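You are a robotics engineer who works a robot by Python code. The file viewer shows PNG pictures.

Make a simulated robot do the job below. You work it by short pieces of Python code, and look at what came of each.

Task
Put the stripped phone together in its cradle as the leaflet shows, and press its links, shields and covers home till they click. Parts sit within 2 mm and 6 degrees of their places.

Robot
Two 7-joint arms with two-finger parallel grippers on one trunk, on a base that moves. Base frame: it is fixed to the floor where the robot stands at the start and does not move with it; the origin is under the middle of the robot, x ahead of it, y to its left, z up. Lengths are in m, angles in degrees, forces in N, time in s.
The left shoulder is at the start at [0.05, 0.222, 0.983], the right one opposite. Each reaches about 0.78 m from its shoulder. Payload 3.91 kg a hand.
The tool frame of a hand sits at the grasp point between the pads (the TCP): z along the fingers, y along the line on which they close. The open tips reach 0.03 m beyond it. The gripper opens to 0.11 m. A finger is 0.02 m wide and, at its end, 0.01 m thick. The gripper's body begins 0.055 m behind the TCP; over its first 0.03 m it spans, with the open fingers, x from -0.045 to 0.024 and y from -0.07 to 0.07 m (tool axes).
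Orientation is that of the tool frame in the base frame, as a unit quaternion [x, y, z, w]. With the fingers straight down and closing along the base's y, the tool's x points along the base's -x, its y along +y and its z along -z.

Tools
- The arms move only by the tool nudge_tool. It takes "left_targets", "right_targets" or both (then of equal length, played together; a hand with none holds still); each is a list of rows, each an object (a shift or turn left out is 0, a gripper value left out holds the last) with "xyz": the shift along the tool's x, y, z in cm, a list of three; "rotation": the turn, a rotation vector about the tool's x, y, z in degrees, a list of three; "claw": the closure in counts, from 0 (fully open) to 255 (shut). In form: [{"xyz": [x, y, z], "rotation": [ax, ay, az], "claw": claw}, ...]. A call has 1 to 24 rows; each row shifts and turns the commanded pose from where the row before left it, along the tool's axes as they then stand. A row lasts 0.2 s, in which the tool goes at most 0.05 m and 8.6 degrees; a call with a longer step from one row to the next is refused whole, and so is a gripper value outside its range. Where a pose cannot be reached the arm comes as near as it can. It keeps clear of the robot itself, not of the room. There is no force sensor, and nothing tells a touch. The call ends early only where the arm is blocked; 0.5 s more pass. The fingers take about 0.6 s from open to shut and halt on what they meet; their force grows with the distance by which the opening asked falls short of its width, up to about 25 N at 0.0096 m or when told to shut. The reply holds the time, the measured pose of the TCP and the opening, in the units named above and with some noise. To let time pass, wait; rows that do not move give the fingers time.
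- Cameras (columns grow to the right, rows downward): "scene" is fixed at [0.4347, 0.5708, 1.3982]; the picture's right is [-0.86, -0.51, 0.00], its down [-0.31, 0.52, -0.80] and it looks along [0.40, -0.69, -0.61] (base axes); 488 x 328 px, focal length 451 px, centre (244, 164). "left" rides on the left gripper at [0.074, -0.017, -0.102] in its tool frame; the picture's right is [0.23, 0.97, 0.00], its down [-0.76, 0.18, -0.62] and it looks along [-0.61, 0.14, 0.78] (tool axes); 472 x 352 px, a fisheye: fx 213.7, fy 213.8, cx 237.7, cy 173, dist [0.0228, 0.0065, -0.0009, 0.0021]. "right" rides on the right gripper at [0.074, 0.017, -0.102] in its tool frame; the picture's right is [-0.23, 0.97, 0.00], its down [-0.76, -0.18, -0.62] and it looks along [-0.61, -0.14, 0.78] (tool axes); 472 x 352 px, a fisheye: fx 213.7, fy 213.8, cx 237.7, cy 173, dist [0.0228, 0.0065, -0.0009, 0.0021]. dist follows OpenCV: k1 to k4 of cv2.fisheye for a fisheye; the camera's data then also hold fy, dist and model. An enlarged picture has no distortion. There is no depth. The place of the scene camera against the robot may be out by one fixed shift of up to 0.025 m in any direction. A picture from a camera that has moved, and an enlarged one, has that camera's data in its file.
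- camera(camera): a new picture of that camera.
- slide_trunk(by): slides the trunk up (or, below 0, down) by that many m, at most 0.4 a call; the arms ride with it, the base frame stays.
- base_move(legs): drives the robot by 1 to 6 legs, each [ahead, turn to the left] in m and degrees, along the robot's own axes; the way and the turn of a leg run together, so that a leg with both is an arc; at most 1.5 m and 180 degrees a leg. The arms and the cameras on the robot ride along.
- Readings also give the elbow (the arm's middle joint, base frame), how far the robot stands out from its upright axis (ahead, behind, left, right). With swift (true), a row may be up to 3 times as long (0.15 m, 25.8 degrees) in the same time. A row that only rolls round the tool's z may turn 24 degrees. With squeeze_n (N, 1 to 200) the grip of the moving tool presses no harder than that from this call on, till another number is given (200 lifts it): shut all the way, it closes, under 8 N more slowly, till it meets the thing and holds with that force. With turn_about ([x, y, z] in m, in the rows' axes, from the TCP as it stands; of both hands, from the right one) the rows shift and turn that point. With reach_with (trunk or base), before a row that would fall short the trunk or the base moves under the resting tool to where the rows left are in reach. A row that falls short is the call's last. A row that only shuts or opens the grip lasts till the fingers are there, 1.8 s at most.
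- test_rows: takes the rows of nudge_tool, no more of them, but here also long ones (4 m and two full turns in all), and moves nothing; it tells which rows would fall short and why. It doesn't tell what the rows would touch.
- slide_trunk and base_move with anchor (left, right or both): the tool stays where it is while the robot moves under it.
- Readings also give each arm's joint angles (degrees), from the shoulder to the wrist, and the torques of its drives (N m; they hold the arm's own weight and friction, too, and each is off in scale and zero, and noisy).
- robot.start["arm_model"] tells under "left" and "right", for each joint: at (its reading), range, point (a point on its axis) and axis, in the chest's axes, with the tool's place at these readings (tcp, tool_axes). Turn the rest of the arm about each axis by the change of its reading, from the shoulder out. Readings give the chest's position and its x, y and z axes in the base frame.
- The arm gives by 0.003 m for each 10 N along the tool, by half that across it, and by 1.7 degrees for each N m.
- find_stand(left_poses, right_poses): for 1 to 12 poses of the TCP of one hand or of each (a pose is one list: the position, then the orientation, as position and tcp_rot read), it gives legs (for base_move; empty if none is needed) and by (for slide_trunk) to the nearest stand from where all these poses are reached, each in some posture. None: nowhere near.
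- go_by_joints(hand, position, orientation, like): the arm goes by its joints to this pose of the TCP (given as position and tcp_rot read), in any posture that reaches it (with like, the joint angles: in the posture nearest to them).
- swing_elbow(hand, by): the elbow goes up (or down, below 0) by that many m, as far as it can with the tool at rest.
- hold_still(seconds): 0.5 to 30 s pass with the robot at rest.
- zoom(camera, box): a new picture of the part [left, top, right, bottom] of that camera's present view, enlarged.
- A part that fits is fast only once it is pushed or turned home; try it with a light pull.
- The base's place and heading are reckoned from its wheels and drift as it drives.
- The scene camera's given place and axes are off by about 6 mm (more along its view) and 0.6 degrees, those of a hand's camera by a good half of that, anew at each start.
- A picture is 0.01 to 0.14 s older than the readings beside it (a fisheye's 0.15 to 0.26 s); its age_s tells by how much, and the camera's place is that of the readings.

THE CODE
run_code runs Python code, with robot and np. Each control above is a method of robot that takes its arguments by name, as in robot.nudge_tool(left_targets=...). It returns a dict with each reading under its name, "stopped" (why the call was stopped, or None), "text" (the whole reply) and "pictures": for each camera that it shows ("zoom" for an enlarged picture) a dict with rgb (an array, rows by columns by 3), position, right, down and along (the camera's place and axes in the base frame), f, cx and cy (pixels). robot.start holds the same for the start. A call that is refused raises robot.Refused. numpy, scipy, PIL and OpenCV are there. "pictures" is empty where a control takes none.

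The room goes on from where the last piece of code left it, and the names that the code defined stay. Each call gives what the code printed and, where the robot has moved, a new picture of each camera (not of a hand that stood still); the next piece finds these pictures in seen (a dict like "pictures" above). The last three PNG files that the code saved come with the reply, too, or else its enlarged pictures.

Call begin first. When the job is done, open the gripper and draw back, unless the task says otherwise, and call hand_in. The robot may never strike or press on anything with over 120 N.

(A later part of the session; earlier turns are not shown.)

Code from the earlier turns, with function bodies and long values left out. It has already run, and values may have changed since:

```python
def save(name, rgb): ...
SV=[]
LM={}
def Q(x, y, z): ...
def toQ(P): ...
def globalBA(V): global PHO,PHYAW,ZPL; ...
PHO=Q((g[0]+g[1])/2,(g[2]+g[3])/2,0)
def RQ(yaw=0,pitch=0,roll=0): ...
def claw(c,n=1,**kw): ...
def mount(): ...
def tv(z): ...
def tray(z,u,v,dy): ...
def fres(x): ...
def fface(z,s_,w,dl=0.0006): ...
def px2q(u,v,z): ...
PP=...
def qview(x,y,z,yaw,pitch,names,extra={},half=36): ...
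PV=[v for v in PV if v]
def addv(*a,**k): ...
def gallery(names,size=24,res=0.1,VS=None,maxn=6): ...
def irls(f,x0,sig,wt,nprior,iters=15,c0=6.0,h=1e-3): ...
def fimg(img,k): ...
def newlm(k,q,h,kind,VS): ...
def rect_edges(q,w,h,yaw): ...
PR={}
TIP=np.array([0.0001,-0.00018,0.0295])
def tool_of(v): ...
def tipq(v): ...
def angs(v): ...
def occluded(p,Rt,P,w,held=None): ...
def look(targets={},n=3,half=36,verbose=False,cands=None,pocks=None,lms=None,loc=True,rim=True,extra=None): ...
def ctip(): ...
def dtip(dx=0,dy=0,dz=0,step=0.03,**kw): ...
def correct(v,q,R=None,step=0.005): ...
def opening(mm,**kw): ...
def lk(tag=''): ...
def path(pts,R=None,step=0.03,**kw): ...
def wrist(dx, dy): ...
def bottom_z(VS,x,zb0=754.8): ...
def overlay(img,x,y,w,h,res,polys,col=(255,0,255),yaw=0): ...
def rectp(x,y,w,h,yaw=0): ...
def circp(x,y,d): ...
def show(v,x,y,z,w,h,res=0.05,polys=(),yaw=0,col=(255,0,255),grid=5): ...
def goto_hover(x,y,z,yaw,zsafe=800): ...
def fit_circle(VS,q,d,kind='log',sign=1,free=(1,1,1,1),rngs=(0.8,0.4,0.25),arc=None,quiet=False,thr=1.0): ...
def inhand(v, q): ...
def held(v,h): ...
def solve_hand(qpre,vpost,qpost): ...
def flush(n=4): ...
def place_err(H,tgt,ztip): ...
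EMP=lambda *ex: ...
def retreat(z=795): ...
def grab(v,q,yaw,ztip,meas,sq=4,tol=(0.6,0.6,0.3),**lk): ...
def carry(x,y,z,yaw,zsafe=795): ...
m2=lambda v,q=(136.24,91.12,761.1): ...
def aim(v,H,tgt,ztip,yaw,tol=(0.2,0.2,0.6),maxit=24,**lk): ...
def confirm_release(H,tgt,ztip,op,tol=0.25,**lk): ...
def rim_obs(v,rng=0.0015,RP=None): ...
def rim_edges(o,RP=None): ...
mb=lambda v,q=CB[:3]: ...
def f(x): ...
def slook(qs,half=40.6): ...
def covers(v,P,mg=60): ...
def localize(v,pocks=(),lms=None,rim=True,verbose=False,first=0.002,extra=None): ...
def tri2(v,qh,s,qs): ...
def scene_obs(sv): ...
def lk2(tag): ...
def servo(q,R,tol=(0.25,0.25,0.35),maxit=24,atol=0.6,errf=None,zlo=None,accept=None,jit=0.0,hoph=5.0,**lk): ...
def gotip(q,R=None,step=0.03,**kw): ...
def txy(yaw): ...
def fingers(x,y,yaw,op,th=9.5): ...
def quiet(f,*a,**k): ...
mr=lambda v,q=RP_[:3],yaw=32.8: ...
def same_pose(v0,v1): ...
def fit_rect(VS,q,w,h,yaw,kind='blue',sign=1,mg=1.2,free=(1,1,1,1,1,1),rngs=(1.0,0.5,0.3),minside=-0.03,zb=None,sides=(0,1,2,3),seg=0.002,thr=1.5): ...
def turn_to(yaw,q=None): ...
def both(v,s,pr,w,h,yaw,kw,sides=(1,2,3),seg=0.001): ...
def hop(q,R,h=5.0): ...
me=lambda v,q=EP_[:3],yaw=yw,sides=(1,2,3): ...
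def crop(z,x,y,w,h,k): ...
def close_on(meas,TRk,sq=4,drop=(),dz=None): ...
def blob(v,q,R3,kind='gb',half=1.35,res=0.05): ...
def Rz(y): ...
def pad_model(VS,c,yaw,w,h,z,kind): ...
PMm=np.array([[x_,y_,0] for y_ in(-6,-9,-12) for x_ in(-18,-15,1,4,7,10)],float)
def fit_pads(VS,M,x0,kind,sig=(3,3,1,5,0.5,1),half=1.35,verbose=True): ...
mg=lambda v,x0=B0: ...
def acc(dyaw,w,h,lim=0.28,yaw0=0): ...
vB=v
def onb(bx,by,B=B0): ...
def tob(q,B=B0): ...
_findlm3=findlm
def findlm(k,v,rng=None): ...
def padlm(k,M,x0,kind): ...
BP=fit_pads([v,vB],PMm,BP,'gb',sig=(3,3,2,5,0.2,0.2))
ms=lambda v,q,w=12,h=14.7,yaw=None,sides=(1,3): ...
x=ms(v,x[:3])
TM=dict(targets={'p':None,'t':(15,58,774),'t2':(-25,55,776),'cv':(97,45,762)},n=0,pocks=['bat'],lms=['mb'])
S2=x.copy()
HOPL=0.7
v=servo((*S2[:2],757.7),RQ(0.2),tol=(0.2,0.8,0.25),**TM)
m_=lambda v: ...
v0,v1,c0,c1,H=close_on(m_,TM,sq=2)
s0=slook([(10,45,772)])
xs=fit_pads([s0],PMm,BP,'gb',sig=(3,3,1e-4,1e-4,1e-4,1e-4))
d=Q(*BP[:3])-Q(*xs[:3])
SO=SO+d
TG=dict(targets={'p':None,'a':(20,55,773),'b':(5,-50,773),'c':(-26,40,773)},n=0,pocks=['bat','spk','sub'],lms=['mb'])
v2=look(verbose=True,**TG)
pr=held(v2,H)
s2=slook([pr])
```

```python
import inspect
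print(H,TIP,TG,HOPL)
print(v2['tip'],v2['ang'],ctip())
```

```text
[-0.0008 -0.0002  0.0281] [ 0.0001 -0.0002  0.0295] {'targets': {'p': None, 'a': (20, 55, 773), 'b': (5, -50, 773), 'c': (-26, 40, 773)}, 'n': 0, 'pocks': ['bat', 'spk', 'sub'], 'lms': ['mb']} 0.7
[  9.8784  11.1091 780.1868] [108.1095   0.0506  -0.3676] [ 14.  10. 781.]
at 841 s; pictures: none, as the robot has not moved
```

```python
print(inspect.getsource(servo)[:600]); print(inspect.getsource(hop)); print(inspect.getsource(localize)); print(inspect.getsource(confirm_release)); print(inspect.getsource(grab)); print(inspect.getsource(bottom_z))
v=look(**TG); print(v['info'])
q=held(v,H); print(q)
a=show(v,q[0],q[1],q[2],40,40,0.07,[rectp(q[0],q[1],12,15,v['ang'][0])])
s=slook([q,(10,50,772)])
b=show(s,q[0],q[1],q[2],40,40,0.07,[rectp(q[0],q[1],12,15,v['ang'][0])])
save('a.png',np.hstack([a,b]))
save('b.png',np.hstack([show(v,10,50,772.7,50,40,0.07),show(s,10,50,772.7,50,40,0.07)]))
```

```text
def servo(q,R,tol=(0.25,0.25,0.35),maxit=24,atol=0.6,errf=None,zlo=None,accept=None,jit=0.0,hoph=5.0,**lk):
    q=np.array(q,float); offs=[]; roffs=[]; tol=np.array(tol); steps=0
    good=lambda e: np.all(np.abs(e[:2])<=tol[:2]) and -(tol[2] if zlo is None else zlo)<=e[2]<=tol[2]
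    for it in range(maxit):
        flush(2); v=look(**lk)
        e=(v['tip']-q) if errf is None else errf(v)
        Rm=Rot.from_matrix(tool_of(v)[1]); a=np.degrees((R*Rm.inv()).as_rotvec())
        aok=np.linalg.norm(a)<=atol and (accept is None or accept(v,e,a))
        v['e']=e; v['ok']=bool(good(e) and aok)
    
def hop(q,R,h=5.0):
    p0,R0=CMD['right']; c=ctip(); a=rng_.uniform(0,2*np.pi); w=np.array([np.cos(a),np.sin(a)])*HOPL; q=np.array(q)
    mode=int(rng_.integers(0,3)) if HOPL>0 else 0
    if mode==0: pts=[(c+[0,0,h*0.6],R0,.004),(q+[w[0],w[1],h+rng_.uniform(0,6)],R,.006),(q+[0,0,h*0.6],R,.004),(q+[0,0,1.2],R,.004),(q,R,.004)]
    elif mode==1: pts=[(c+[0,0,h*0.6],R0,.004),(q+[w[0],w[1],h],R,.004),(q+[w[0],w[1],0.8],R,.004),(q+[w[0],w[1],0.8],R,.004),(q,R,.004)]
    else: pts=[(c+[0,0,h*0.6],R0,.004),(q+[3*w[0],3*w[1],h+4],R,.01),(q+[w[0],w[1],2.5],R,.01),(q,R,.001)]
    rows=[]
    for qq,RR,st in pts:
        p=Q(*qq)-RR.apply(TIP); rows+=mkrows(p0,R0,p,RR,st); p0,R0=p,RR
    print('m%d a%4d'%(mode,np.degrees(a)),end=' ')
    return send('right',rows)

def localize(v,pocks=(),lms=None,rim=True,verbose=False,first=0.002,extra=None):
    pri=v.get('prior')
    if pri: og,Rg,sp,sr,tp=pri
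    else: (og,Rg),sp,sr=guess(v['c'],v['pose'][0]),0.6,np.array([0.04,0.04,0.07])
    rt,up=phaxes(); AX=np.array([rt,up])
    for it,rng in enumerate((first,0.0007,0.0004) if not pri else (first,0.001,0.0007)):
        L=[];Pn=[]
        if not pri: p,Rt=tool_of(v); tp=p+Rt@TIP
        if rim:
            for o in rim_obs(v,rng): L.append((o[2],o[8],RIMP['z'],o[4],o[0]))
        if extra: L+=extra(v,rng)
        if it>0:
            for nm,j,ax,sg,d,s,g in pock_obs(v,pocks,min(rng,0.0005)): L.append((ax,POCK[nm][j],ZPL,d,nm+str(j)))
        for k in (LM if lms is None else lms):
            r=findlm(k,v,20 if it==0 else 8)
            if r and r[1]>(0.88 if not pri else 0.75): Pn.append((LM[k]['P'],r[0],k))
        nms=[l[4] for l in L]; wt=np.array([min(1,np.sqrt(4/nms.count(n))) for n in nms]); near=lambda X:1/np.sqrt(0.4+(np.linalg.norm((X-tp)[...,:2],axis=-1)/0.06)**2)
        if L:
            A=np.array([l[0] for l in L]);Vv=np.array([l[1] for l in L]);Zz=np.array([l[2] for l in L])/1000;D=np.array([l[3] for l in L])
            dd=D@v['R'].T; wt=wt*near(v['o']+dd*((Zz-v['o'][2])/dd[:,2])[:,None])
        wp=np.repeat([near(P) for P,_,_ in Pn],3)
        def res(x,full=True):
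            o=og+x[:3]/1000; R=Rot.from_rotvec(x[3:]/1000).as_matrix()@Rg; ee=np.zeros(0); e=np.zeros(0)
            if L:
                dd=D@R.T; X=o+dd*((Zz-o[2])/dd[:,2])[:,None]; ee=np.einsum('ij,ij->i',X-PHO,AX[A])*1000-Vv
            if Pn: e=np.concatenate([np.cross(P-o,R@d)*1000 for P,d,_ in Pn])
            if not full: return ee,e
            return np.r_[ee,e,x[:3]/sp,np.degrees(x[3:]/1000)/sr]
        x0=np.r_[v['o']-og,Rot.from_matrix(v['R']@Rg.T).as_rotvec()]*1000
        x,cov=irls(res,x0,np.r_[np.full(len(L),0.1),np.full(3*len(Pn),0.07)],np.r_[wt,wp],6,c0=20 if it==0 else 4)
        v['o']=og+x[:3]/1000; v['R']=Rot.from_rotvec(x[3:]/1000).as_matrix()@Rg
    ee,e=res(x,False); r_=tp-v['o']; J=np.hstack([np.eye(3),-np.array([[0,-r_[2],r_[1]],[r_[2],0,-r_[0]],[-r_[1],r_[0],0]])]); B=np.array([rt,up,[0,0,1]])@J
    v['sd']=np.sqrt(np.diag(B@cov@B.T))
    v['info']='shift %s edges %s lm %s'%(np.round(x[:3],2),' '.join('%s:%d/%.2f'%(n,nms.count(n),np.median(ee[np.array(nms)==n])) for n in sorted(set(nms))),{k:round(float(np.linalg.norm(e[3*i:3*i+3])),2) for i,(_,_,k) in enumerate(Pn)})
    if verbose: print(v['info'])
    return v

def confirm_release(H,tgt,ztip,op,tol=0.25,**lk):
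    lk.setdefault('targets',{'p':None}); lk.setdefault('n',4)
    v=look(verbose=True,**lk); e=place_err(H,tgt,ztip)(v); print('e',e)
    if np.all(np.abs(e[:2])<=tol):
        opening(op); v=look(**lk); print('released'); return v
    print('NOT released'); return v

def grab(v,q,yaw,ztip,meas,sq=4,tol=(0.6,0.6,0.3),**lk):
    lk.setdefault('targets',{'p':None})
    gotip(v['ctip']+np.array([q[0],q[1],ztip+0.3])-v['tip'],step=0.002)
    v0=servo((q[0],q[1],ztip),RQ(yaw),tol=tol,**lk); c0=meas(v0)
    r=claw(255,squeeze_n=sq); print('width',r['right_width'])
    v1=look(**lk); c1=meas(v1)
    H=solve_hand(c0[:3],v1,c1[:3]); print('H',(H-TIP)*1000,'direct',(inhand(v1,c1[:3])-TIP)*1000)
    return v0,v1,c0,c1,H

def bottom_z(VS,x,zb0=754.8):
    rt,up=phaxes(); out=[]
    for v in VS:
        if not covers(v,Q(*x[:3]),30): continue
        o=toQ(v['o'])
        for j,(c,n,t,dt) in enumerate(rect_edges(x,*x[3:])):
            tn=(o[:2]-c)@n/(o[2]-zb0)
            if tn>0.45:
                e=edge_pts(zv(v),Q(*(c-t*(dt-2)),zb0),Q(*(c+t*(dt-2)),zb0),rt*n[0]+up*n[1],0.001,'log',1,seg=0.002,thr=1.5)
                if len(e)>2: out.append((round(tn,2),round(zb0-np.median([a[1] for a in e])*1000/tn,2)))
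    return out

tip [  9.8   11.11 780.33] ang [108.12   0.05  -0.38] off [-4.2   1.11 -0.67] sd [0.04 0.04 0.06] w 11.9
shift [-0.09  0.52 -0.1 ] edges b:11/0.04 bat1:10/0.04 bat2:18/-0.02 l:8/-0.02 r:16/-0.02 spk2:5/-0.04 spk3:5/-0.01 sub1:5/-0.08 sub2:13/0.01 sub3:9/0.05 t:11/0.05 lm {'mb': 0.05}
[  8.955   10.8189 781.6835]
at 841 s; pictures: scene, a.png, b.png
```

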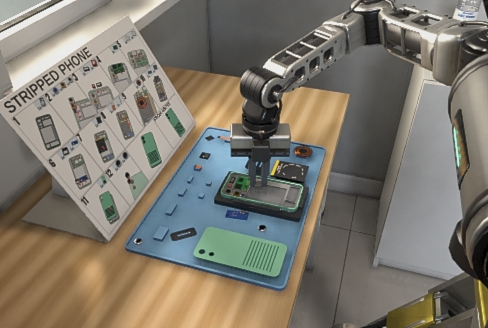

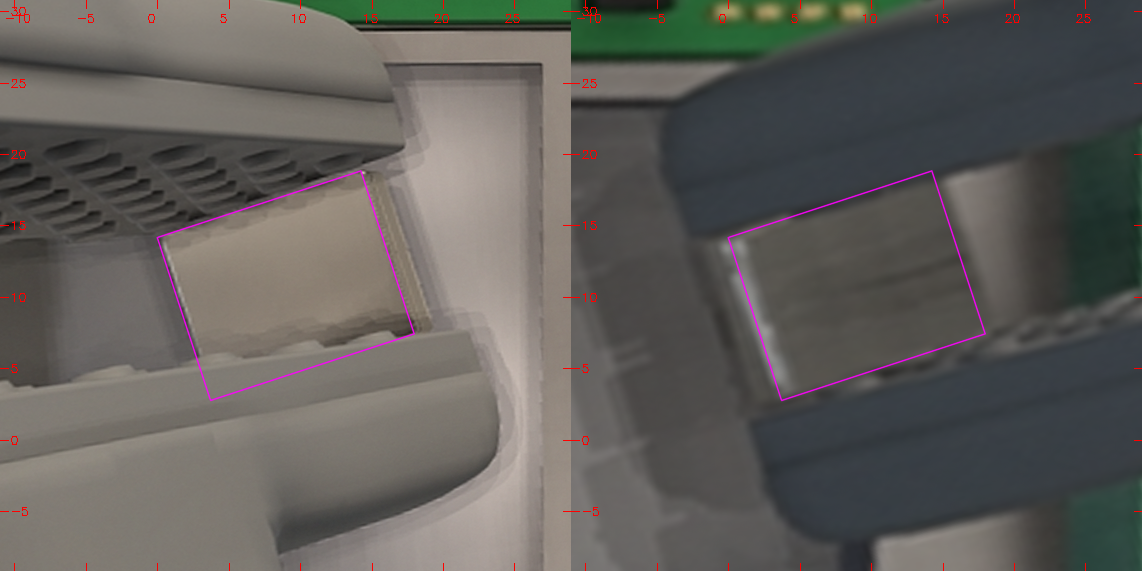

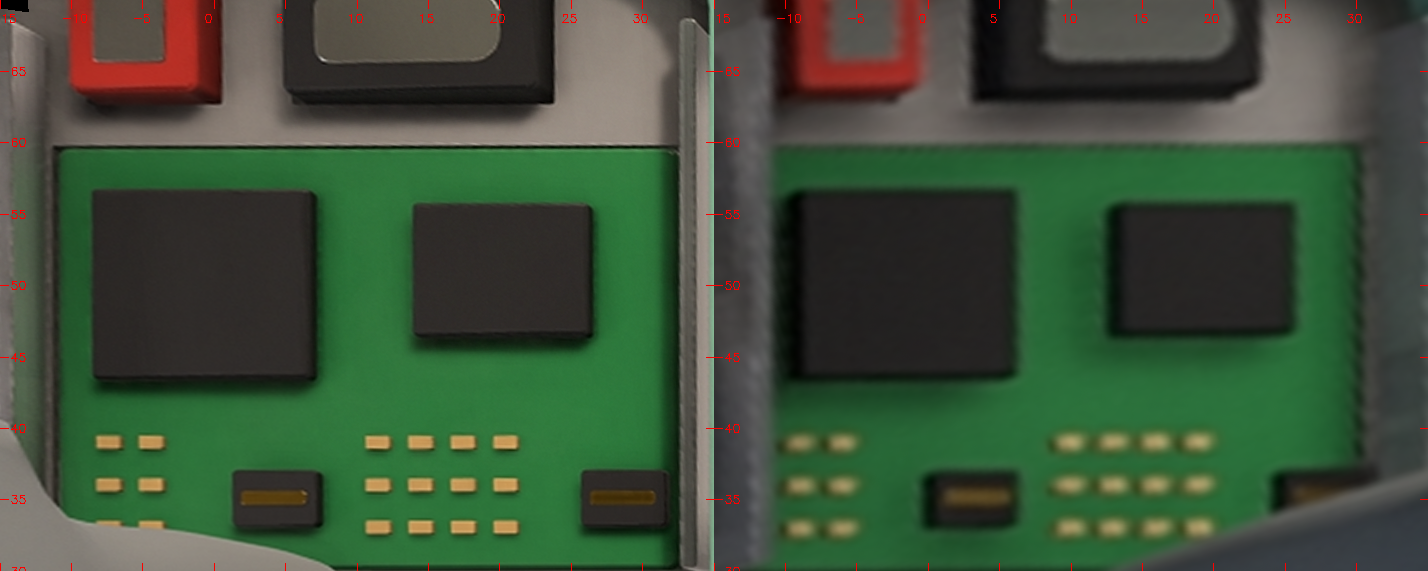

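```python
H=TIP+np.array([-0.55,0,-1.7])/1000
tg=np.array([20.1,51.17])
off=v['tip']-v['ctip']
gotip((14,10,786),step=0.004)
gotip(np.r_[tg+[0.55,0],781]-off,RQ(90),step=0.008,rstep=4)
TG=dict(targets={'p':None,'a':(25,68,773),'b':(5,-5,773),'c':(-26,45,773)},n=0,pocks=['bat'],lms=[])
v=look(verbose=True,**TG)
q=held(v,H); print(q)
s=slook([q])
save('a.png',np.hstack([show(v,q[0],q[1],q[2],40,40,0.07,[rectp(q[0],q[1],12,15,v['ang'][0])]),show(s,q[0],q[1],q[2],40,40,0.07,[rectp(q[0],q[1],12,15,v['ang'][0])])]))
```

```text
shift [-0.07  0.06 -0.31] edges bat3:9/-0.05 l:6/0.04 r:20/0.00 t:6/0.02 lm {}
tip [ 20.54  50.9  781.2 ] ang [90.29 -0.05 -0.14] off [-4.31  0.84 -0.47] sd [0.08 0.05 0.12] w 11.9
[ 19.9912  50.8974 782.9021]
at 844 s; pictures: scene, right, a.png
```

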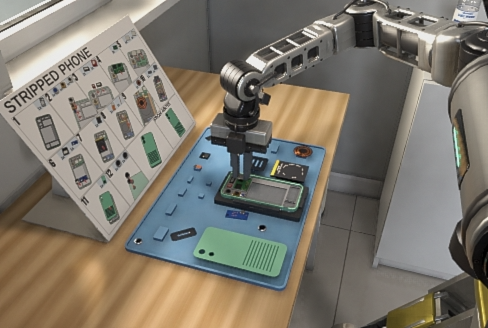

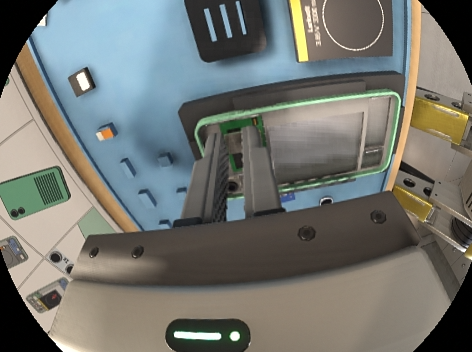

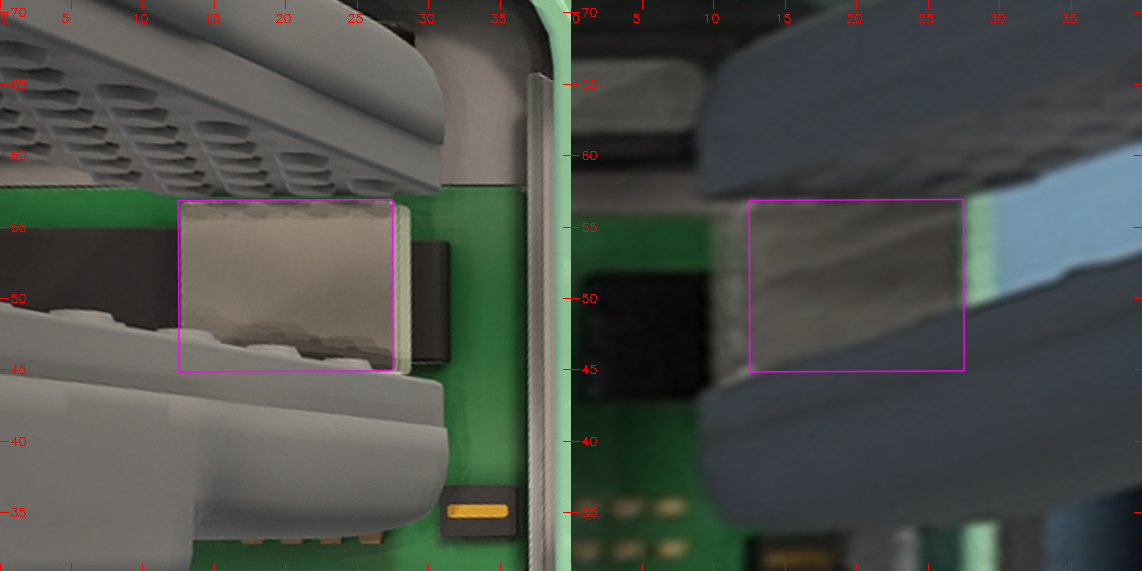

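```python
TG=dict(targets={'p':None,'a':(25,68,773),'b':(5,-45,773),'c':(-26,15,773),'d':(20,10,773)},n=0,pocks=['bat','spk','sub'],lms=[])
HOPL=1.2
v=aim(v,H,tg,774.8,90,tol=(0.22,0.22,0.5),jit=0.25,atol=0.7,accept=acc(-90,15,12,0.3),**TG)
print(v['info'])
q=held(v,H); print(q)
s=slook([q])
save('a.png',np.hstack([show(v,q[0],q[1],q[2],40,40,0.07,[rectp(q[0],q[1],12,15,v['ang'][0])]),show(s,q[0],q[1],q[2],40,40,0.07,[rectp(q[0],q[1],12,15,v['ang'][0])])]))
```

```text
tip [ 20.61  51.43 775.56] ang [90.23  0.02 -0.12] off [-4.35  1.1  -0.21] sd [0.07 0.03 0.07] w 11.9
m0 a 157 tip [ 20.73  51.37 774.01] ang [89.74 -0.01 -0.24] off [-4.27  1.29 -1.01] sd [0.07 0.03 0.07] w 11.9
tip [ 20.78  51.4  774.95] ang [89.73  0.   -0.16] off [-4.22  1.33 -1.06] sd [0.06 0.03 0.07] w 11.9
m1 a 218 tip [ 20.41  50.48 774.44] ang [89.75  0.06  0.21] off [-4.52  0.55 -1.12] sd [0.06 0.03 0.07] w 11.9
m0 a 340 tip [ 20.31  50.72 775.12] ang [89.82 -0.07 -0.24] off [-4.68  0.62 -0.54] sd [0.06 0.03 0.07] w 11.9
m2 a 324 tip [ 21.09  51.2  774.73] ang [90.29  0.08  0.2 ] off [-3.97  1.   -0.86] sd [0.07 0.03 0.07] w 11.9
m1 a 206 tip [ 21.51  51.19 774.51] ang [90.27  0.09  0.21] off [-3.47  1.   -1.09] sd [0.07 0.03 0.07] w 11.9
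m2 a 326 tip [ 21.05  51.23 775.87] ang [89.84 -0.07 -0.31] off [-3.81  1.04  0.23] sd [0.07 0.03 0.07] w 11.9
m2 a 108 tip [ 20.7   50.8  774.74] ang [90.38 -0.12 -0.23] off [-4.11  0.62 -0.77] sd [0.06 0.03 0.07] w 11.9
m1 a  25 tip [ 20.47  51.88 774.44] ang [89.88 -0.15 -0.22] off [-4.33  1.66 -1.07] sd [0.06 0.03 0.07] w 11.9
m2 a 300 tip [ 20.66  50.97 775.68] ang [89.93  0.32 -0.5 ] off [-4.16  0.82  0.13] sd [0.07 0.03 0.07] w 11.9
tip [ 20.55  51.04 774.17] ang [89.94  0.34 -0.42] off [-4.27  0.89 -0.39] sd [0.07 0.03 0.07] w 11.9
tip [ 20.6   51.08 775.09] ang [89.91  0.38 -0.37] off [-4.23  0.93 -0.46] sd [0.06 0.03 0.07] w 11.9
  ok after 12 e [-0.07 -0.1   0.29] a [0.29 0.45 0.09]
shift [-0.89  0.12 -0.13] edges b:11/0.02 bat1:4/0.07 bat2:18/-0.04 bat3:15/-0.01 l:14/0.02 r:42/0.01 spk2:5/-0.07 spk3:5/-0.03 sub1:4/-0.35 sub2:14/-0.01 sub3:13/0.05 t:5/0.01 lm {}
[ 20.0347  51.0675 776.7847]
at 873 s; pictures: scene, right, a.png
```

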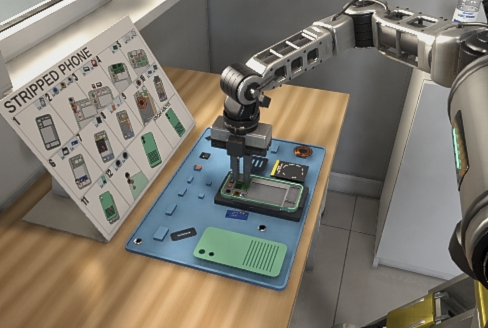

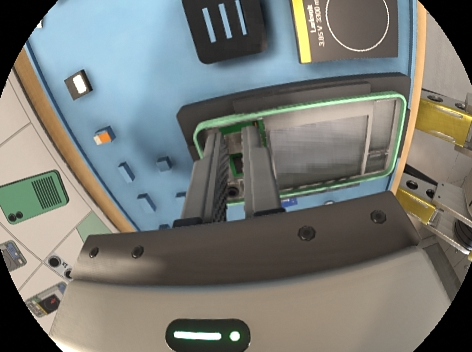

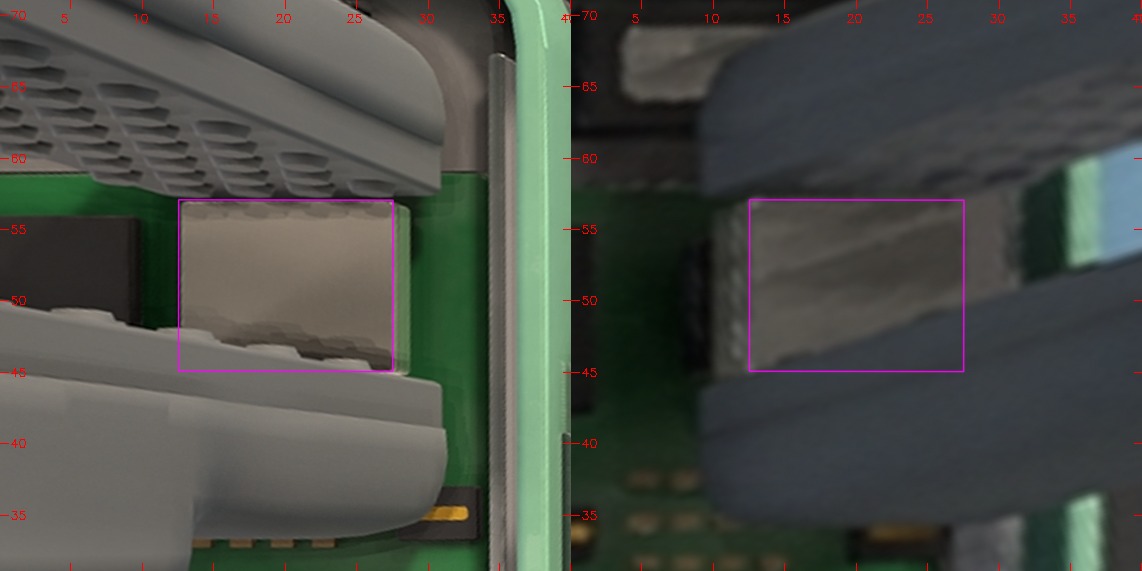

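```python
opening(15.5)
v=look(**TG); s=slook([(20,51,773)])
a=np.hstack([show(v,20.1,51.2,773.4,40,40,0.07,[rectp(20.1,51.2,15,12)]),show(s,20.1,51.2,773.4,40,40,0.07,[rectp(20.1,51.2,15,12)])])
save('a.png',a)
```

```text
tip [ 20.6   51.04 775.09] ang [89.91  0.39 -0.38] off [-4.22  0.88 -0.46] sd [0.06 0.03 0.07] w 15.7
at 874 s; pictures: scene, right, a.png
```

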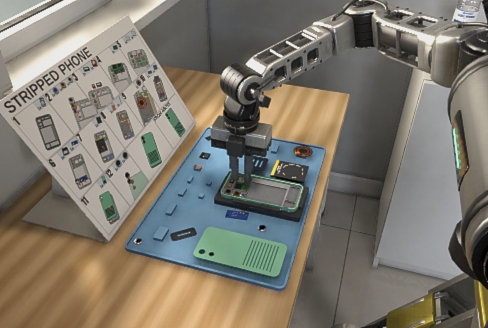

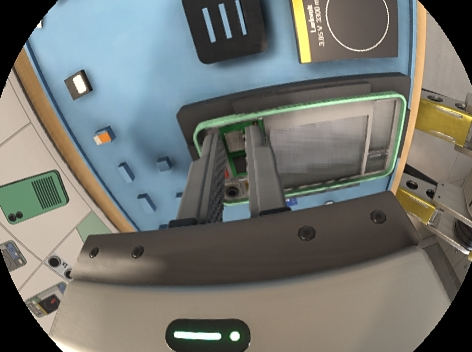

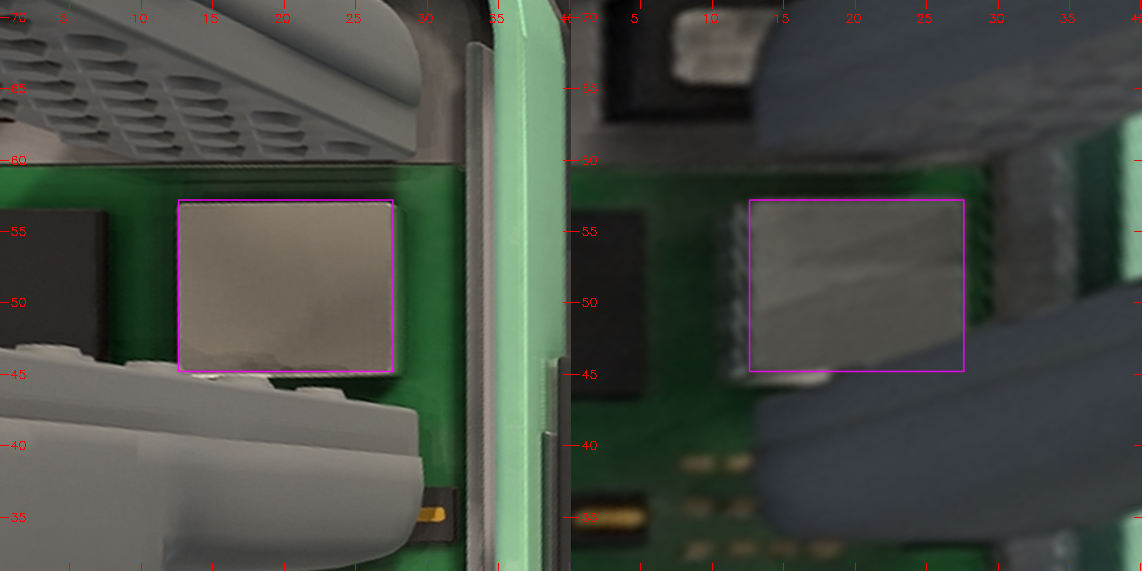

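```python
vS=[v]
retreat(800)
opening(40)
turn_to(-10,(60,110,810))
v=look(targets={'a':(20,51,773),'t':(22,68,776),'t2':(-22,60,776),'b':(10,0,771),'s':(164.7,177.6,756.6)},n=2,pocks=['bat'],lms=[k for k in LM if k!='mb'],verbose=True); vS.append(v)
save('a.png',np.hstack([show(v,20.1,51.2,773.4,40,40,0.07,[rectp(20.1,51.2,15,12)]),show(v,164.7,177.6,756.6,40,40,0.07,[rectp(164.7,177.6,18,16,-34)])]))
print(list(LM))
```

```text
shift [-0.53  0.26  0.71] edges bat1:1/0.11 bat3:2/0.06 l:9/0.02 r:16/-0.00 t:17/-0.02 lm {}
tip [ 55.99 110.86 810.97] ang [-9.75 -0.34  0.07] off [-4.01  0.86  0.97] sd [0.1  0.09 0.22] w 39.9
['bb', 'txt', 'groove', 'link', 'coil', 'spk', 'cov2', 'ring2', 'ring1', 'h1', 'h2', 'mb']
at 889 s; pictures: scene, right, a.png
```

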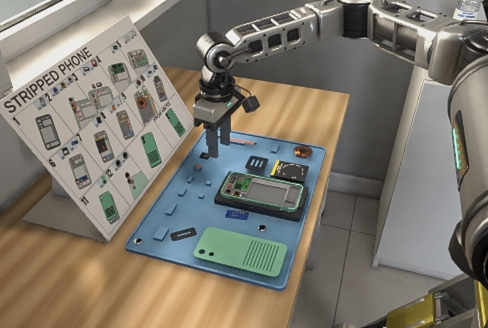

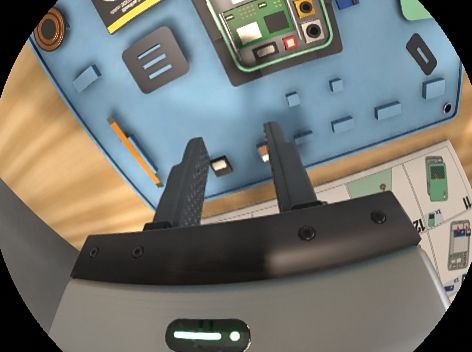

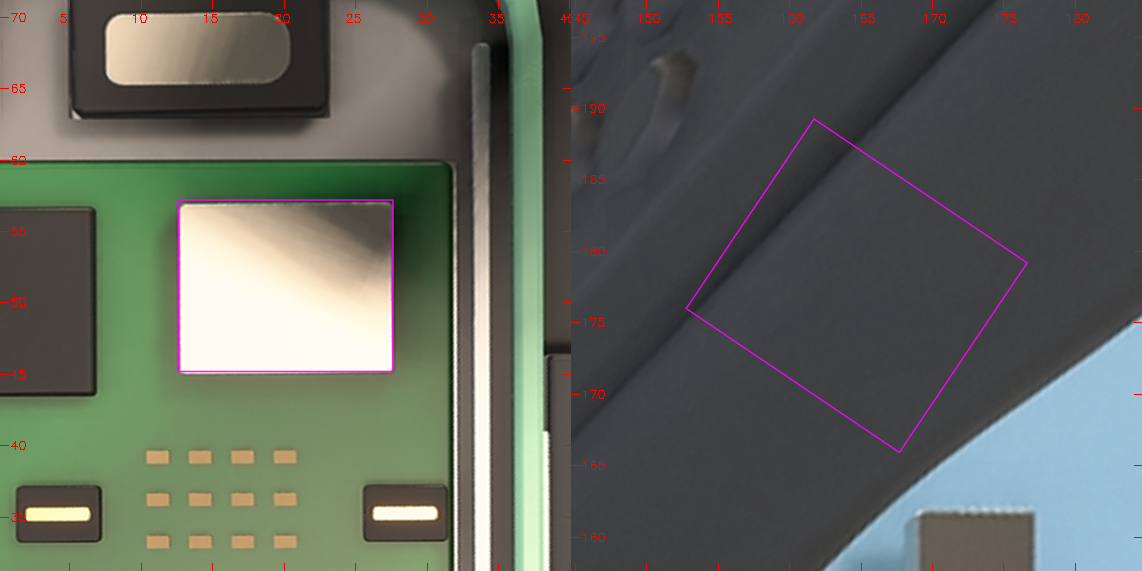

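```python
opening(30)
goto_hover(168.5,177,785,-34,zsafe=810)
TR=dict(targets={'p':None,'s':(164.7,177.6,756.6),'f':(168,150,761)},n=3,pocks=[],lms=[k for k in LM if k!='mb'])
v=look(verbose=True,**TR)
s=slook([(164.7,177.6,756.6)])
P=[rectp(164.7,177.6,18,16,-34)]
save('a.png',np.hstack([show(v,164.7,177.6,756.6,60,60,0.1,P+fingers(164.7,177.6,-124,20,7.6)),show(s,164.7,177.6,756.6,60,60,0.1,P+fingers(164.7,177.6,-34,22,7.6))]))
```

```text
shift [0.78 0.88 0.25] edges  lm {'spk': 0.03}
tip [163.18 178.8  786.32] ang [-33.68  -0.17   0.33] off [-5.32  1.8   1.32] sd [0.12 0.17 0.59] w 29.8
at 892 s; pictures: scene, right, a.png
```

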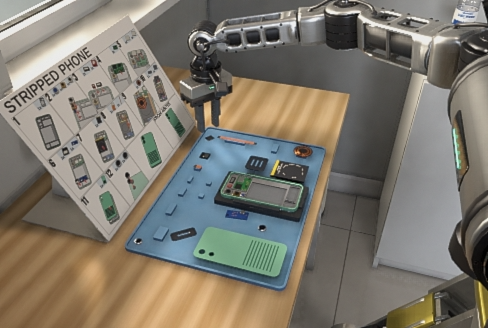

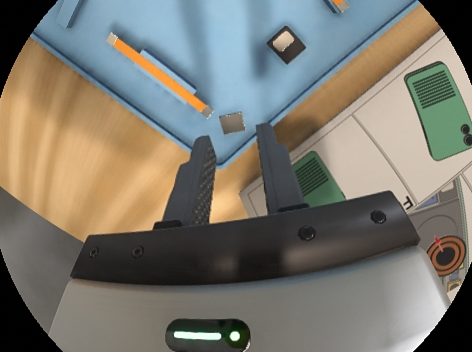

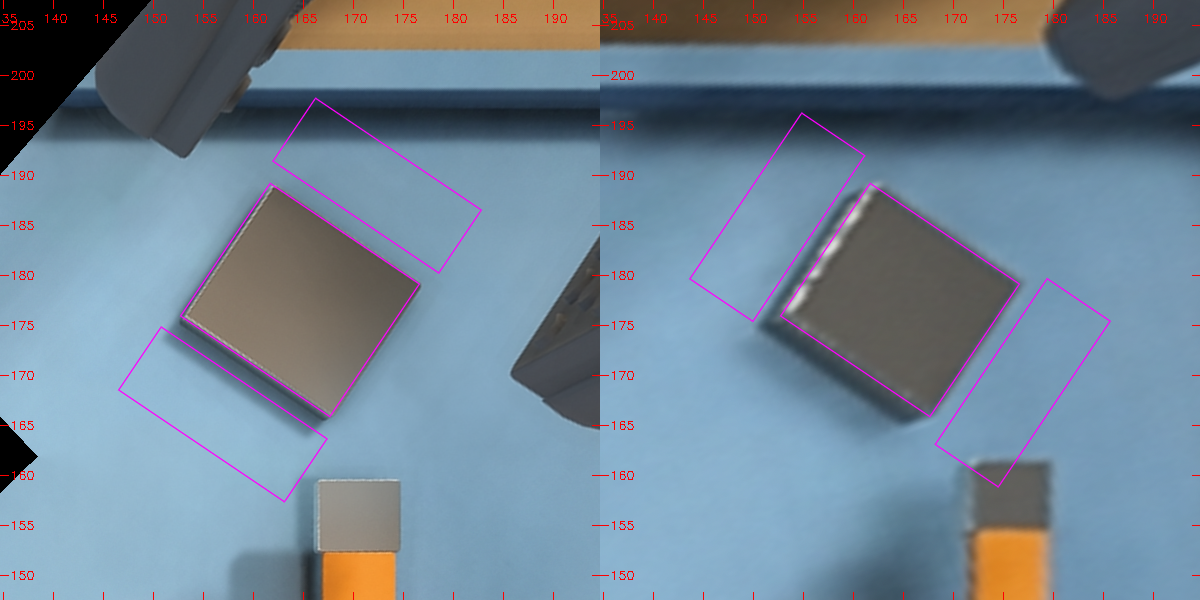

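```python
print({k:(np.round(toQ(L['P']),2),L.get('h'),L.get('kind')) for k,L in LM.items()})
print(PP.keys(), PR.keys()); print(len(PV),len(SV))
for k in PR: print(k,np.round(PR[k],2))
PP['fl1']=np.array([168.4,154.5,762]);PP['fl2']=np.array([168.4,63.5,762]);PP['flm']=np.array([168.4,135,761]);PP['shb']=np.array([164.7,177.6,756.6])
save('a.png',gallery(['fl1','fl2','flm','shb'],size=26,res=0.1,VS=PV+SV))
```

```text
{'bb': (array([-65.91,  38.16, 757.16]), 40, 'bb'), 'txt': (array([ 89.82, -10.19, 765.94]), 55, 'txt'), 'groove': (array([-128.78,  -19.84,  762.46]), 50, 'groove'), 'link': (array([ 44.94, 158.66, 762.78]), 40, 'link'), 'coil': (array([173.99, -47.8 , 762.12]), 70, 'coil'), 'spk': (array([ 93.67, 158.19, 758.95]), None, None), 'cov2': (array([-143.69,  111.41,  755.26]), 60, 'blue'), 'ring2': (array([-186.33,  181.6 ,  758.3 ]), None, None), 'ring1': (array([-84.75, -24.69, 758.02]), None, None), 'h1': (array([-178.29,   60.  ,  762.12]), None, None), 'h2': (array([-178.25,   42.05,  762.08]), None, None), 'mb': (array([ 15.61,  36.2 , 771.94]), None, None)}
dict_keys(['cam1', 'cam2', 'blue', 'red', 'ear', 'main', 'sh1', 'sh2', 'spk', 'sub', 'bat', 'link', 'flex', 'coil', 'cov1', 'cov2', 'back', 'ring1', 'ring2']) dict_keys(['cam1', 'cam2', 'red', 'ear', 'spk', 'sh1', 'sh2', 'main', 'cov2', 'cov1'])
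9 9
cam1 [ 79.49  94.82 758.68  14.85  14.91 -29.22]
cam2 [136.31 156.47 758.81  12.79  12.76 -10.04]
red [ -8.72 180.85 758.36   8.71   8.96  32.72]
ear [ 14.58 181.66 758.33  17.71   8.75  59.08]
spk [ 93.63 162.2  758.55  18.7   20.7    0.05]
sh1 [164.67 177.6  756.45  17.96  15.79 -34.  ]
sh2 [-94.17  57.04 756.49  14.96  11.92  14.21]
main [ -70.86  110.13  756.45   43.79   29.72 -118.79]
cov2 [-143.57  111.48  754.88   48.44   21.96  -50.77]
cov1 [ 97.15  39.62 761.67  48.55  43.81  -0.01]
at 892 s; pictures: a.png
```

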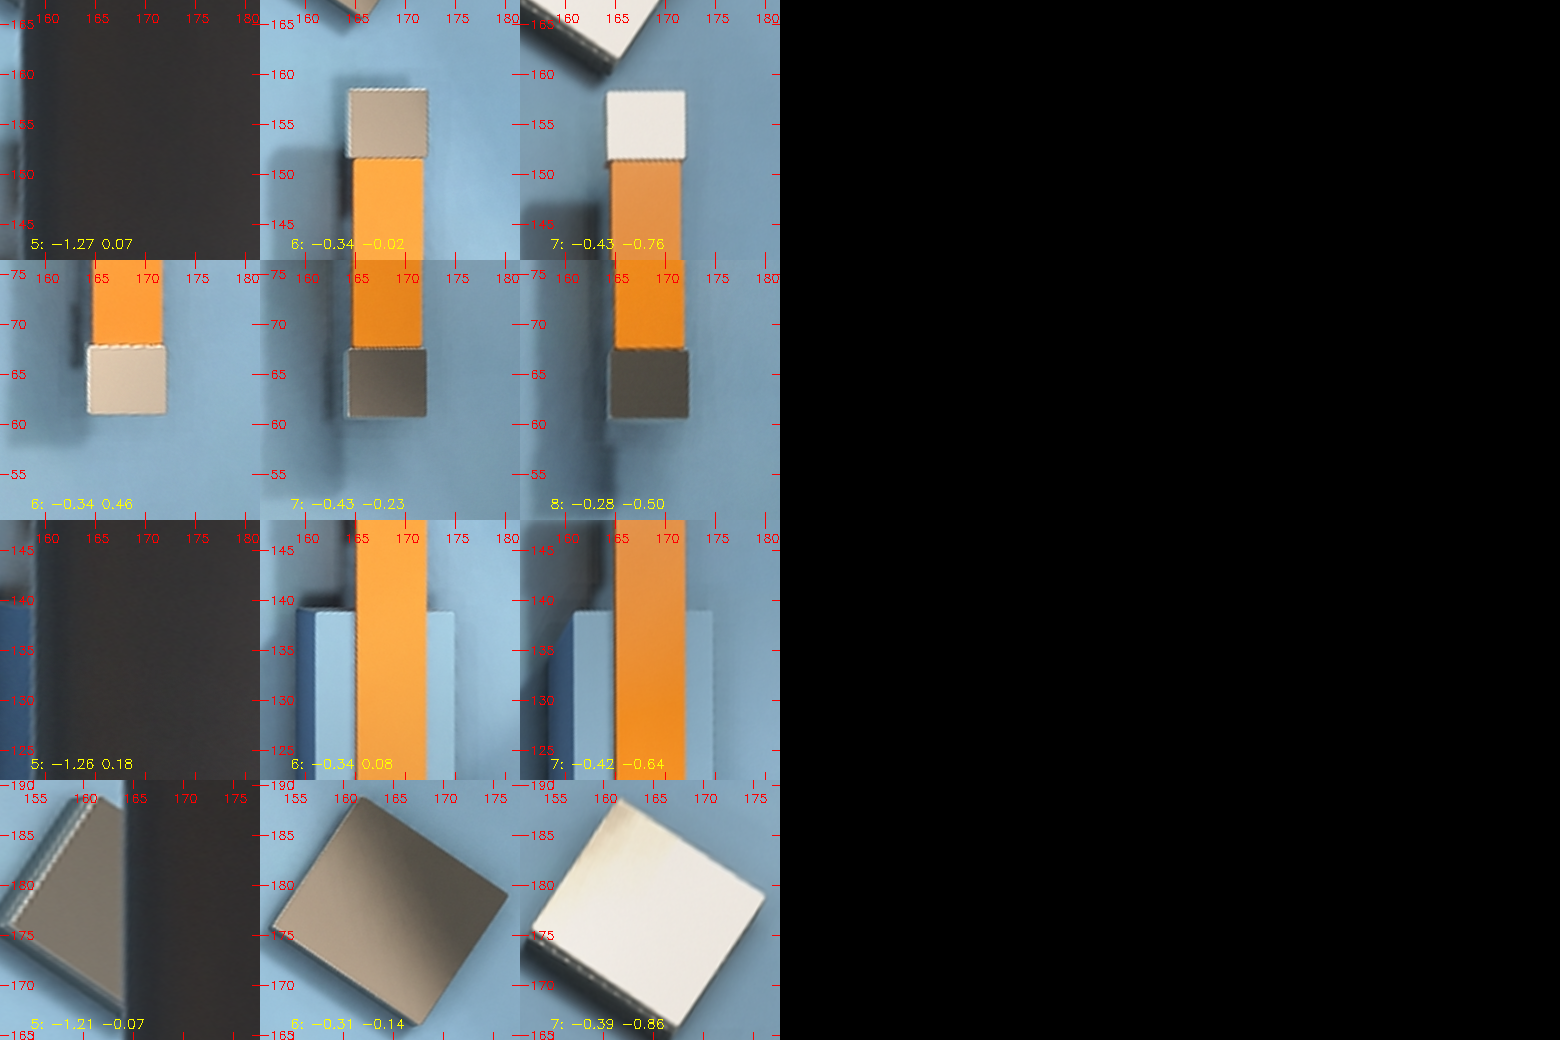

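```python
VV=[PV[6],PV[7],PV[8]]
newlm('fl1',(168.3,150,762),60,'link',VV); newlm('fl2',(168.4,69,762),60,'link',VV)
f1=fit_rect(VV,(168.3,155,762.3),8,7,0,kind='blue',sign=1,mg=1,sides=(0,1,2,3))
f2=fit_rect(VV,(168.3,64.2,762.3),8,7,0,kind='blue',sign=1,mg=1,sides=(0,1,2,3))
TR=dict(targets={'p':None,'s':(164.7,177.6,756.6),'f':(168,70,761),'k':(93.7,158,759),'l':(45,158,762)},n=0,pocks=[],lms=['spk','fl1','fl2','link'],rim=False)
v=look(verbose=True,**TR)
mS=lambda v,q=(164.7,177.6,756.55),yaw=-34,sides=(0,1,2,3),fr=(1,1,0,0,0,1): fit_rect([v],q,18,16,yaw,kind='blue',sign=1,mg=2,free=fr,rngs=(1.2,0.5,0.3),sides=sides,seg=0.0015)
c=mS(v)
```

```text
fl1 [168.27 150.   761.67] [0.1 0.1] [0.99, 0.97]
fl2 [168.59  69.07 761.54] [0.08 0.05 0.11] [1.0, 0.98, 0.98]
x 168.20 y 155.19 z 761.76 w 7.99 h 7.01 yaw 0.00 sd [0.51 0.51 0.22 0.99 0.99 2.25] n [0 4 0 4] med 0.034
x 168.21 y 64.33 z 761.65 w 8.00 h 6.99 yaw 0.09 sd [0.57 0.62 0.78 0.99 0.99 2.37] n [0 6 2 0] med 0.040
shift [ 0.83  0.98 -0.3 ] edges  lm {'spk': 0.01, 'fl2': 0.05}
tip [163.03 178.9  785.87] ang [-33.67  -0.18   0.34] off [-5.47  1.9   0.87] sd [0.1  0.09 0.23] w 29.8
x 164.66 y 177.51 z 756.55 w 18.00 h 16.00 yaw -34.24 sd [0.06 0.06 0.   0.   0.   0.63] n [0 7 0 9] med 0.007
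at 893 s; pictures: scene, 3309_zoom.png, 3310_zoom.png, 3311_zoom.png
```

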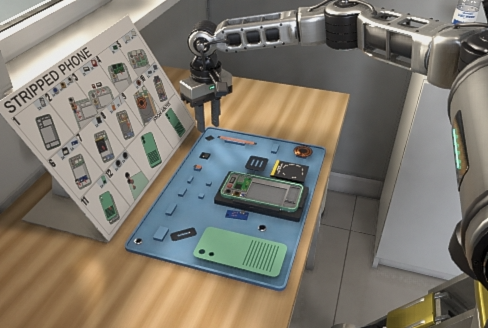

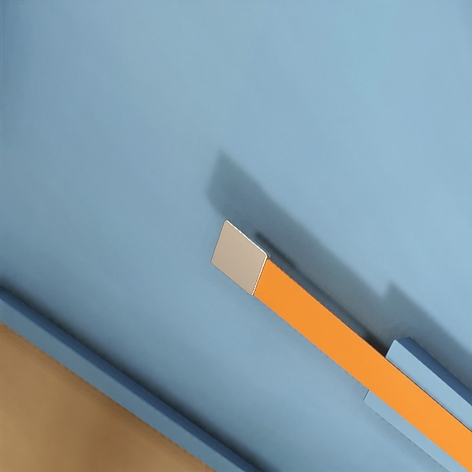

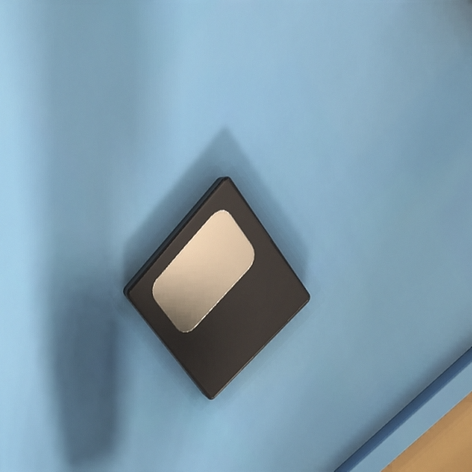

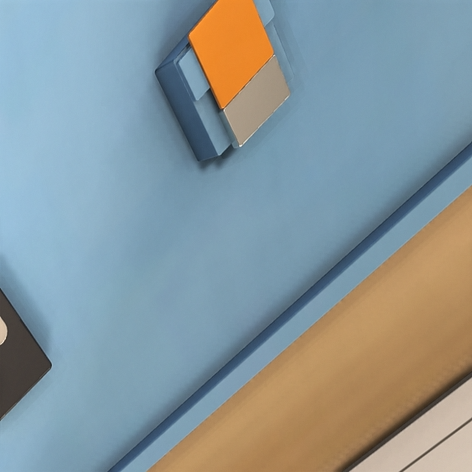

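```python
TR=dict(targets={'p':None,'g':(168,150,761),'f':(168,70,761),'k':(93.7,158,759)},n=0,pocks=[],lms=['spk','fl1','fl2'],rim=False)
opening(22.5)
off=v['tip']-v['ctip']
gotip(np.array([164.8,177.8,766])-off,RQ(-34.3),step=0.006)
v=look(verbose=True,**TR); c=mS(v)
s=slook([(164.7,177.6,756.6)])
P=[rectp(164.7,177.6,18,16,-34)]
F=fingers(*v['tip'][:2],v['ang'][0],v['width']*1000,7.6)
save('a.png',np.hstack([show(v,164.7,177.6,762,60,60,0.1,F),show(s,164.7,177.6,758.6,60,60,0.1,F)]))
```

```text
shift [ 0.52  0.25 -0.8 ] edges  lm {'spk': 0.05, 'fl1': 0.02, 'fl2': 0.04}
tip [164.76 178.55 765.32] ang [-34.13  -0.19   0.35] off [-5.51  2.65  0.19] sd [0.08 0.05 0.16] w 22.8
x 164.60 y 177.46 z 756.55 w 18.00 h 16.00 yaw -34.16 sd [0.06 0.06 0.   0.   0.   0.63] n [0 7 0 9] med 0.006
at 895 s; pictures: scene, right, a.png
```

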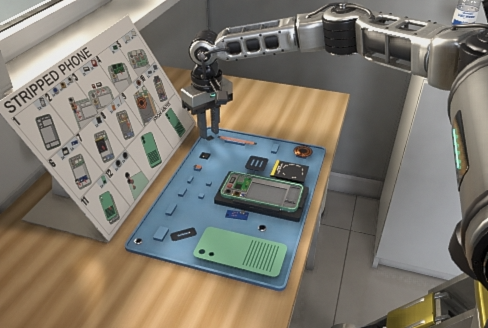

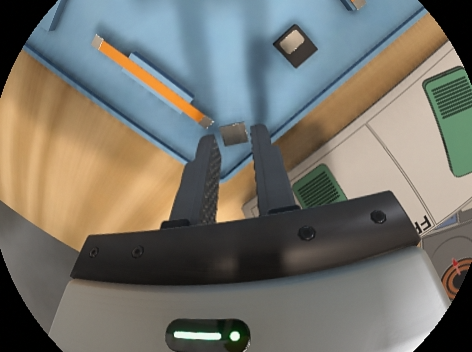

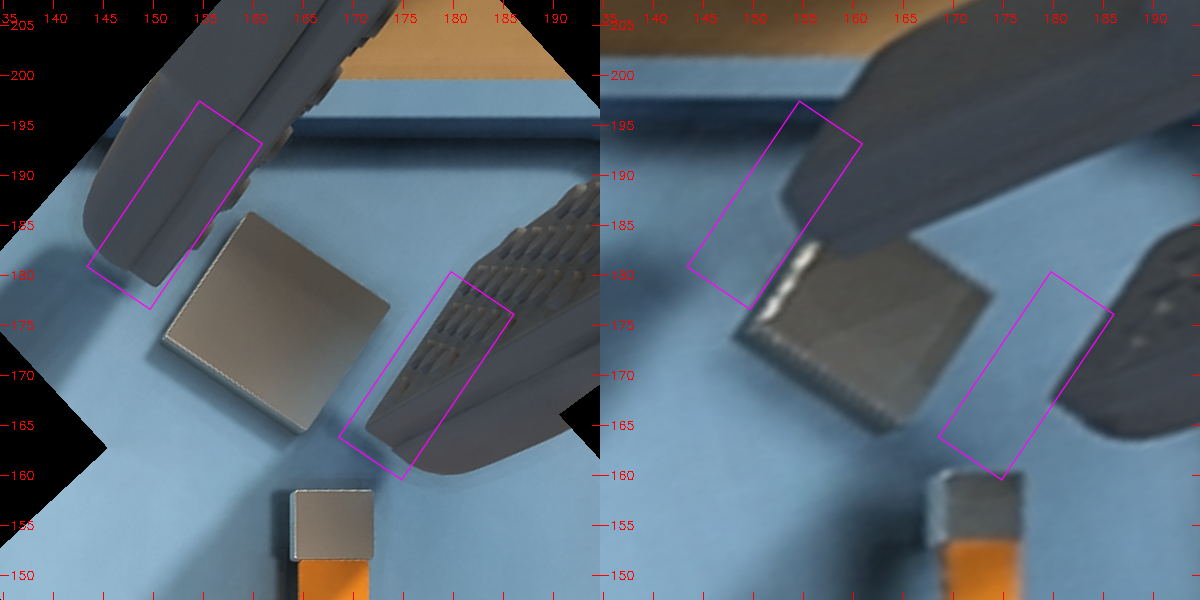

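```python
off=v['tip']-v['ctip']
gotip(np.array([164.6,177.5,760])-off,step=0.003)
v=look(**TR)
off=v['tip']-v['ctip']
gotip(np.array([164.6,177.5,755.6])-off,step=0.002)
HOPL=0.4
v=servo((164.6,177.5,755.0),RQ(-34.2),tol=(0.45,0.45,0.3),hoph=3,maxit=12,**TR); c=mS(v)
s=slook([(164.7,177.6,756.6)])
F=fingers(*v['tip'][:2],v['ang'][0],v['width']*1000,7.6)
save('a.png',np.hstack([show(v,164.7,177.6,755,50,50,0.08,F),show(s,164.7,177.6,755,50,50,0.08,F)]))
```

```text
tip [165.18 176.96 760.56] ang [-34.14  -0.19   0.37] off [-4.94  2.12  0.75] sd [0.07 0.05 0.15] w 22.8
tip [164.39 177.56 754.49] ang [-34.13  -0.21   0.33] off [-5.15  2.17 -0.36] sd [0.08 0.05 0.15] w 22.8
m1 a 178 tip [165.06 178.14 755.75] ang [-34.09   0.31  -0.17] off [-4.68  2.81  0.39] sd [0.07 0.05 0.15] w 22.8
m2 a 138 tip [164.27 178.03 755.35] ang [-34.06  -0.42  -0.23] off [-5.24  3.03  0.36] sd [0.08 0.05 0.15] w 22.8
m1 a 174 tip [163.37 176.78 755.67] ang [-34.08   0.01   0.16] off [-6.26  1.96  0.81] sd [0.07 0.05 0.15] w 22.8
m0 a 132 tip [164.46 177.99 754.86] ang [-34.07   0.02   0.21] off [-5.47  2.98  0.17] sd [0.07 0.05 0.15] w 22.8
m2 a 298 tip [165.55 177.89 755.19] ang [-34.11  -0.1    0.16] off [-4.41  2.98  0.47] sd [0.07 0.05 0.15] w 22.8
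tip [164.66 177.63 755.12] ang [-34.05  -0.     0.19] off [-4.36  3.03  0.39] sd [0.07 0.05 0.15] w 22.8
  ok after 6 e [0.06 0.13 0.12] a [-0.18  0.07 -0.15]
x 164.56 y 177.48 z 756.55 w 18.00 h 16.00 yaw -33.91 sd [0.06 0.06 0.   0.   0.   0.63] n [0 7 0 9] med 0.015
at 912 s; pictures: scene, right, a.png
```

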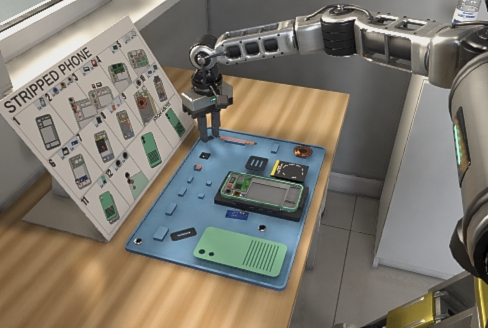

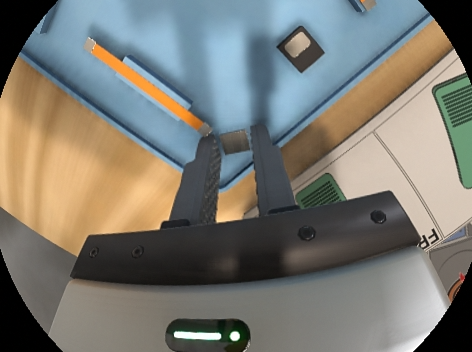

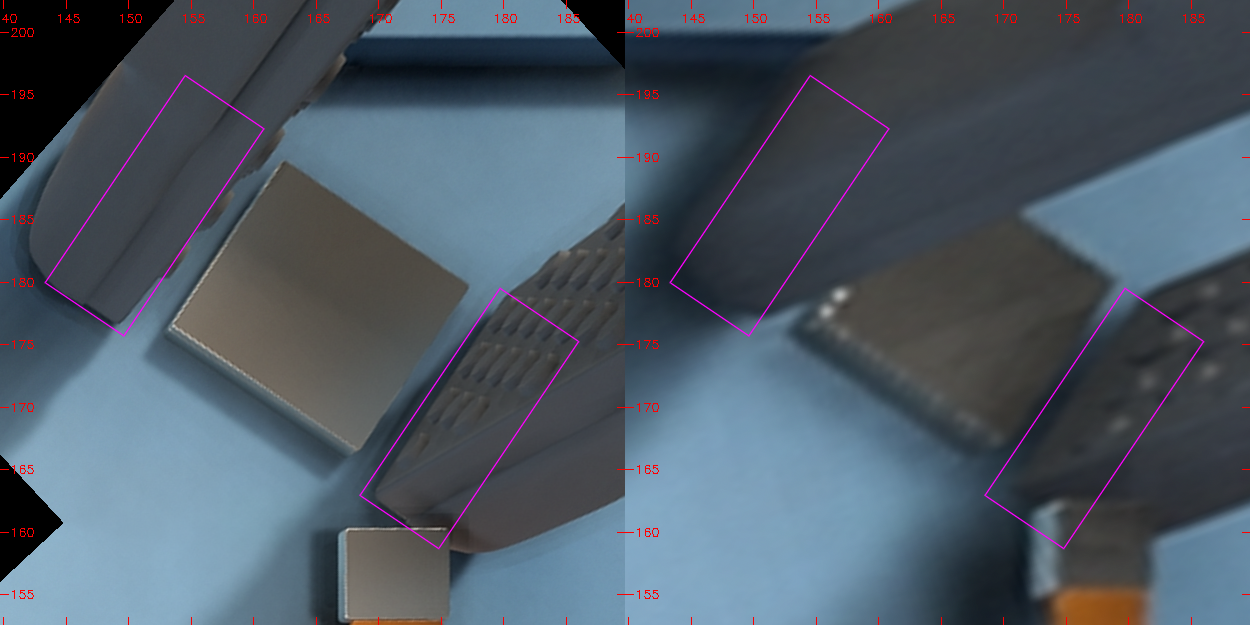

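```python
v0=look(**TR); c0=mS(v0); s0=slook([(164.7,177.6,756.6)])
r=claw(255,squeeze_n=2); print(r['right_width'])
v1=look(**TR); s1=slook([(164.7,177.6,756.6)])
c1=mS(v1,q=(*v1['tip'][:2],756.55),sides=(3,))
P=[rectp(*c0[:2],18,16,c0[5])]
save('a.png',np.vstack([np.hstack([show(w,*c0[:3],30,30,0.06,P,yaw=-34) for w in ws]) for ws in((v0,v1),(s0,s1))]))
```

```text
tip [164.59 177.63 755.11] ang [-34.04  -0.     0.19] off [-4.42  3.03  0.38] sd [0.07 0.05 0.15] w 22.8
x 164.57 y 177.48 z 756.55 w 18.00 h 16.00 yaw -33.87 sd [0.06 0.06 0.   0.   0.   0.63] n [0 7 0 9] med 0.019
0.0179
tip [164.51 177.6  755.07] ang [-34.05   0.     0.2 ] off [-4.51  3.    0.35] sd [0.07 0.05 0.15] w 18.0
x 164.75 y 177.98 z 756.55 w 18.00 h 16.00 yaw -32.25 sd [2.54 1.6  0.   0.   0.   0.78] n [0 0 0 9] med 0.002
at 914 s; pictures: scene, right, a.png
```

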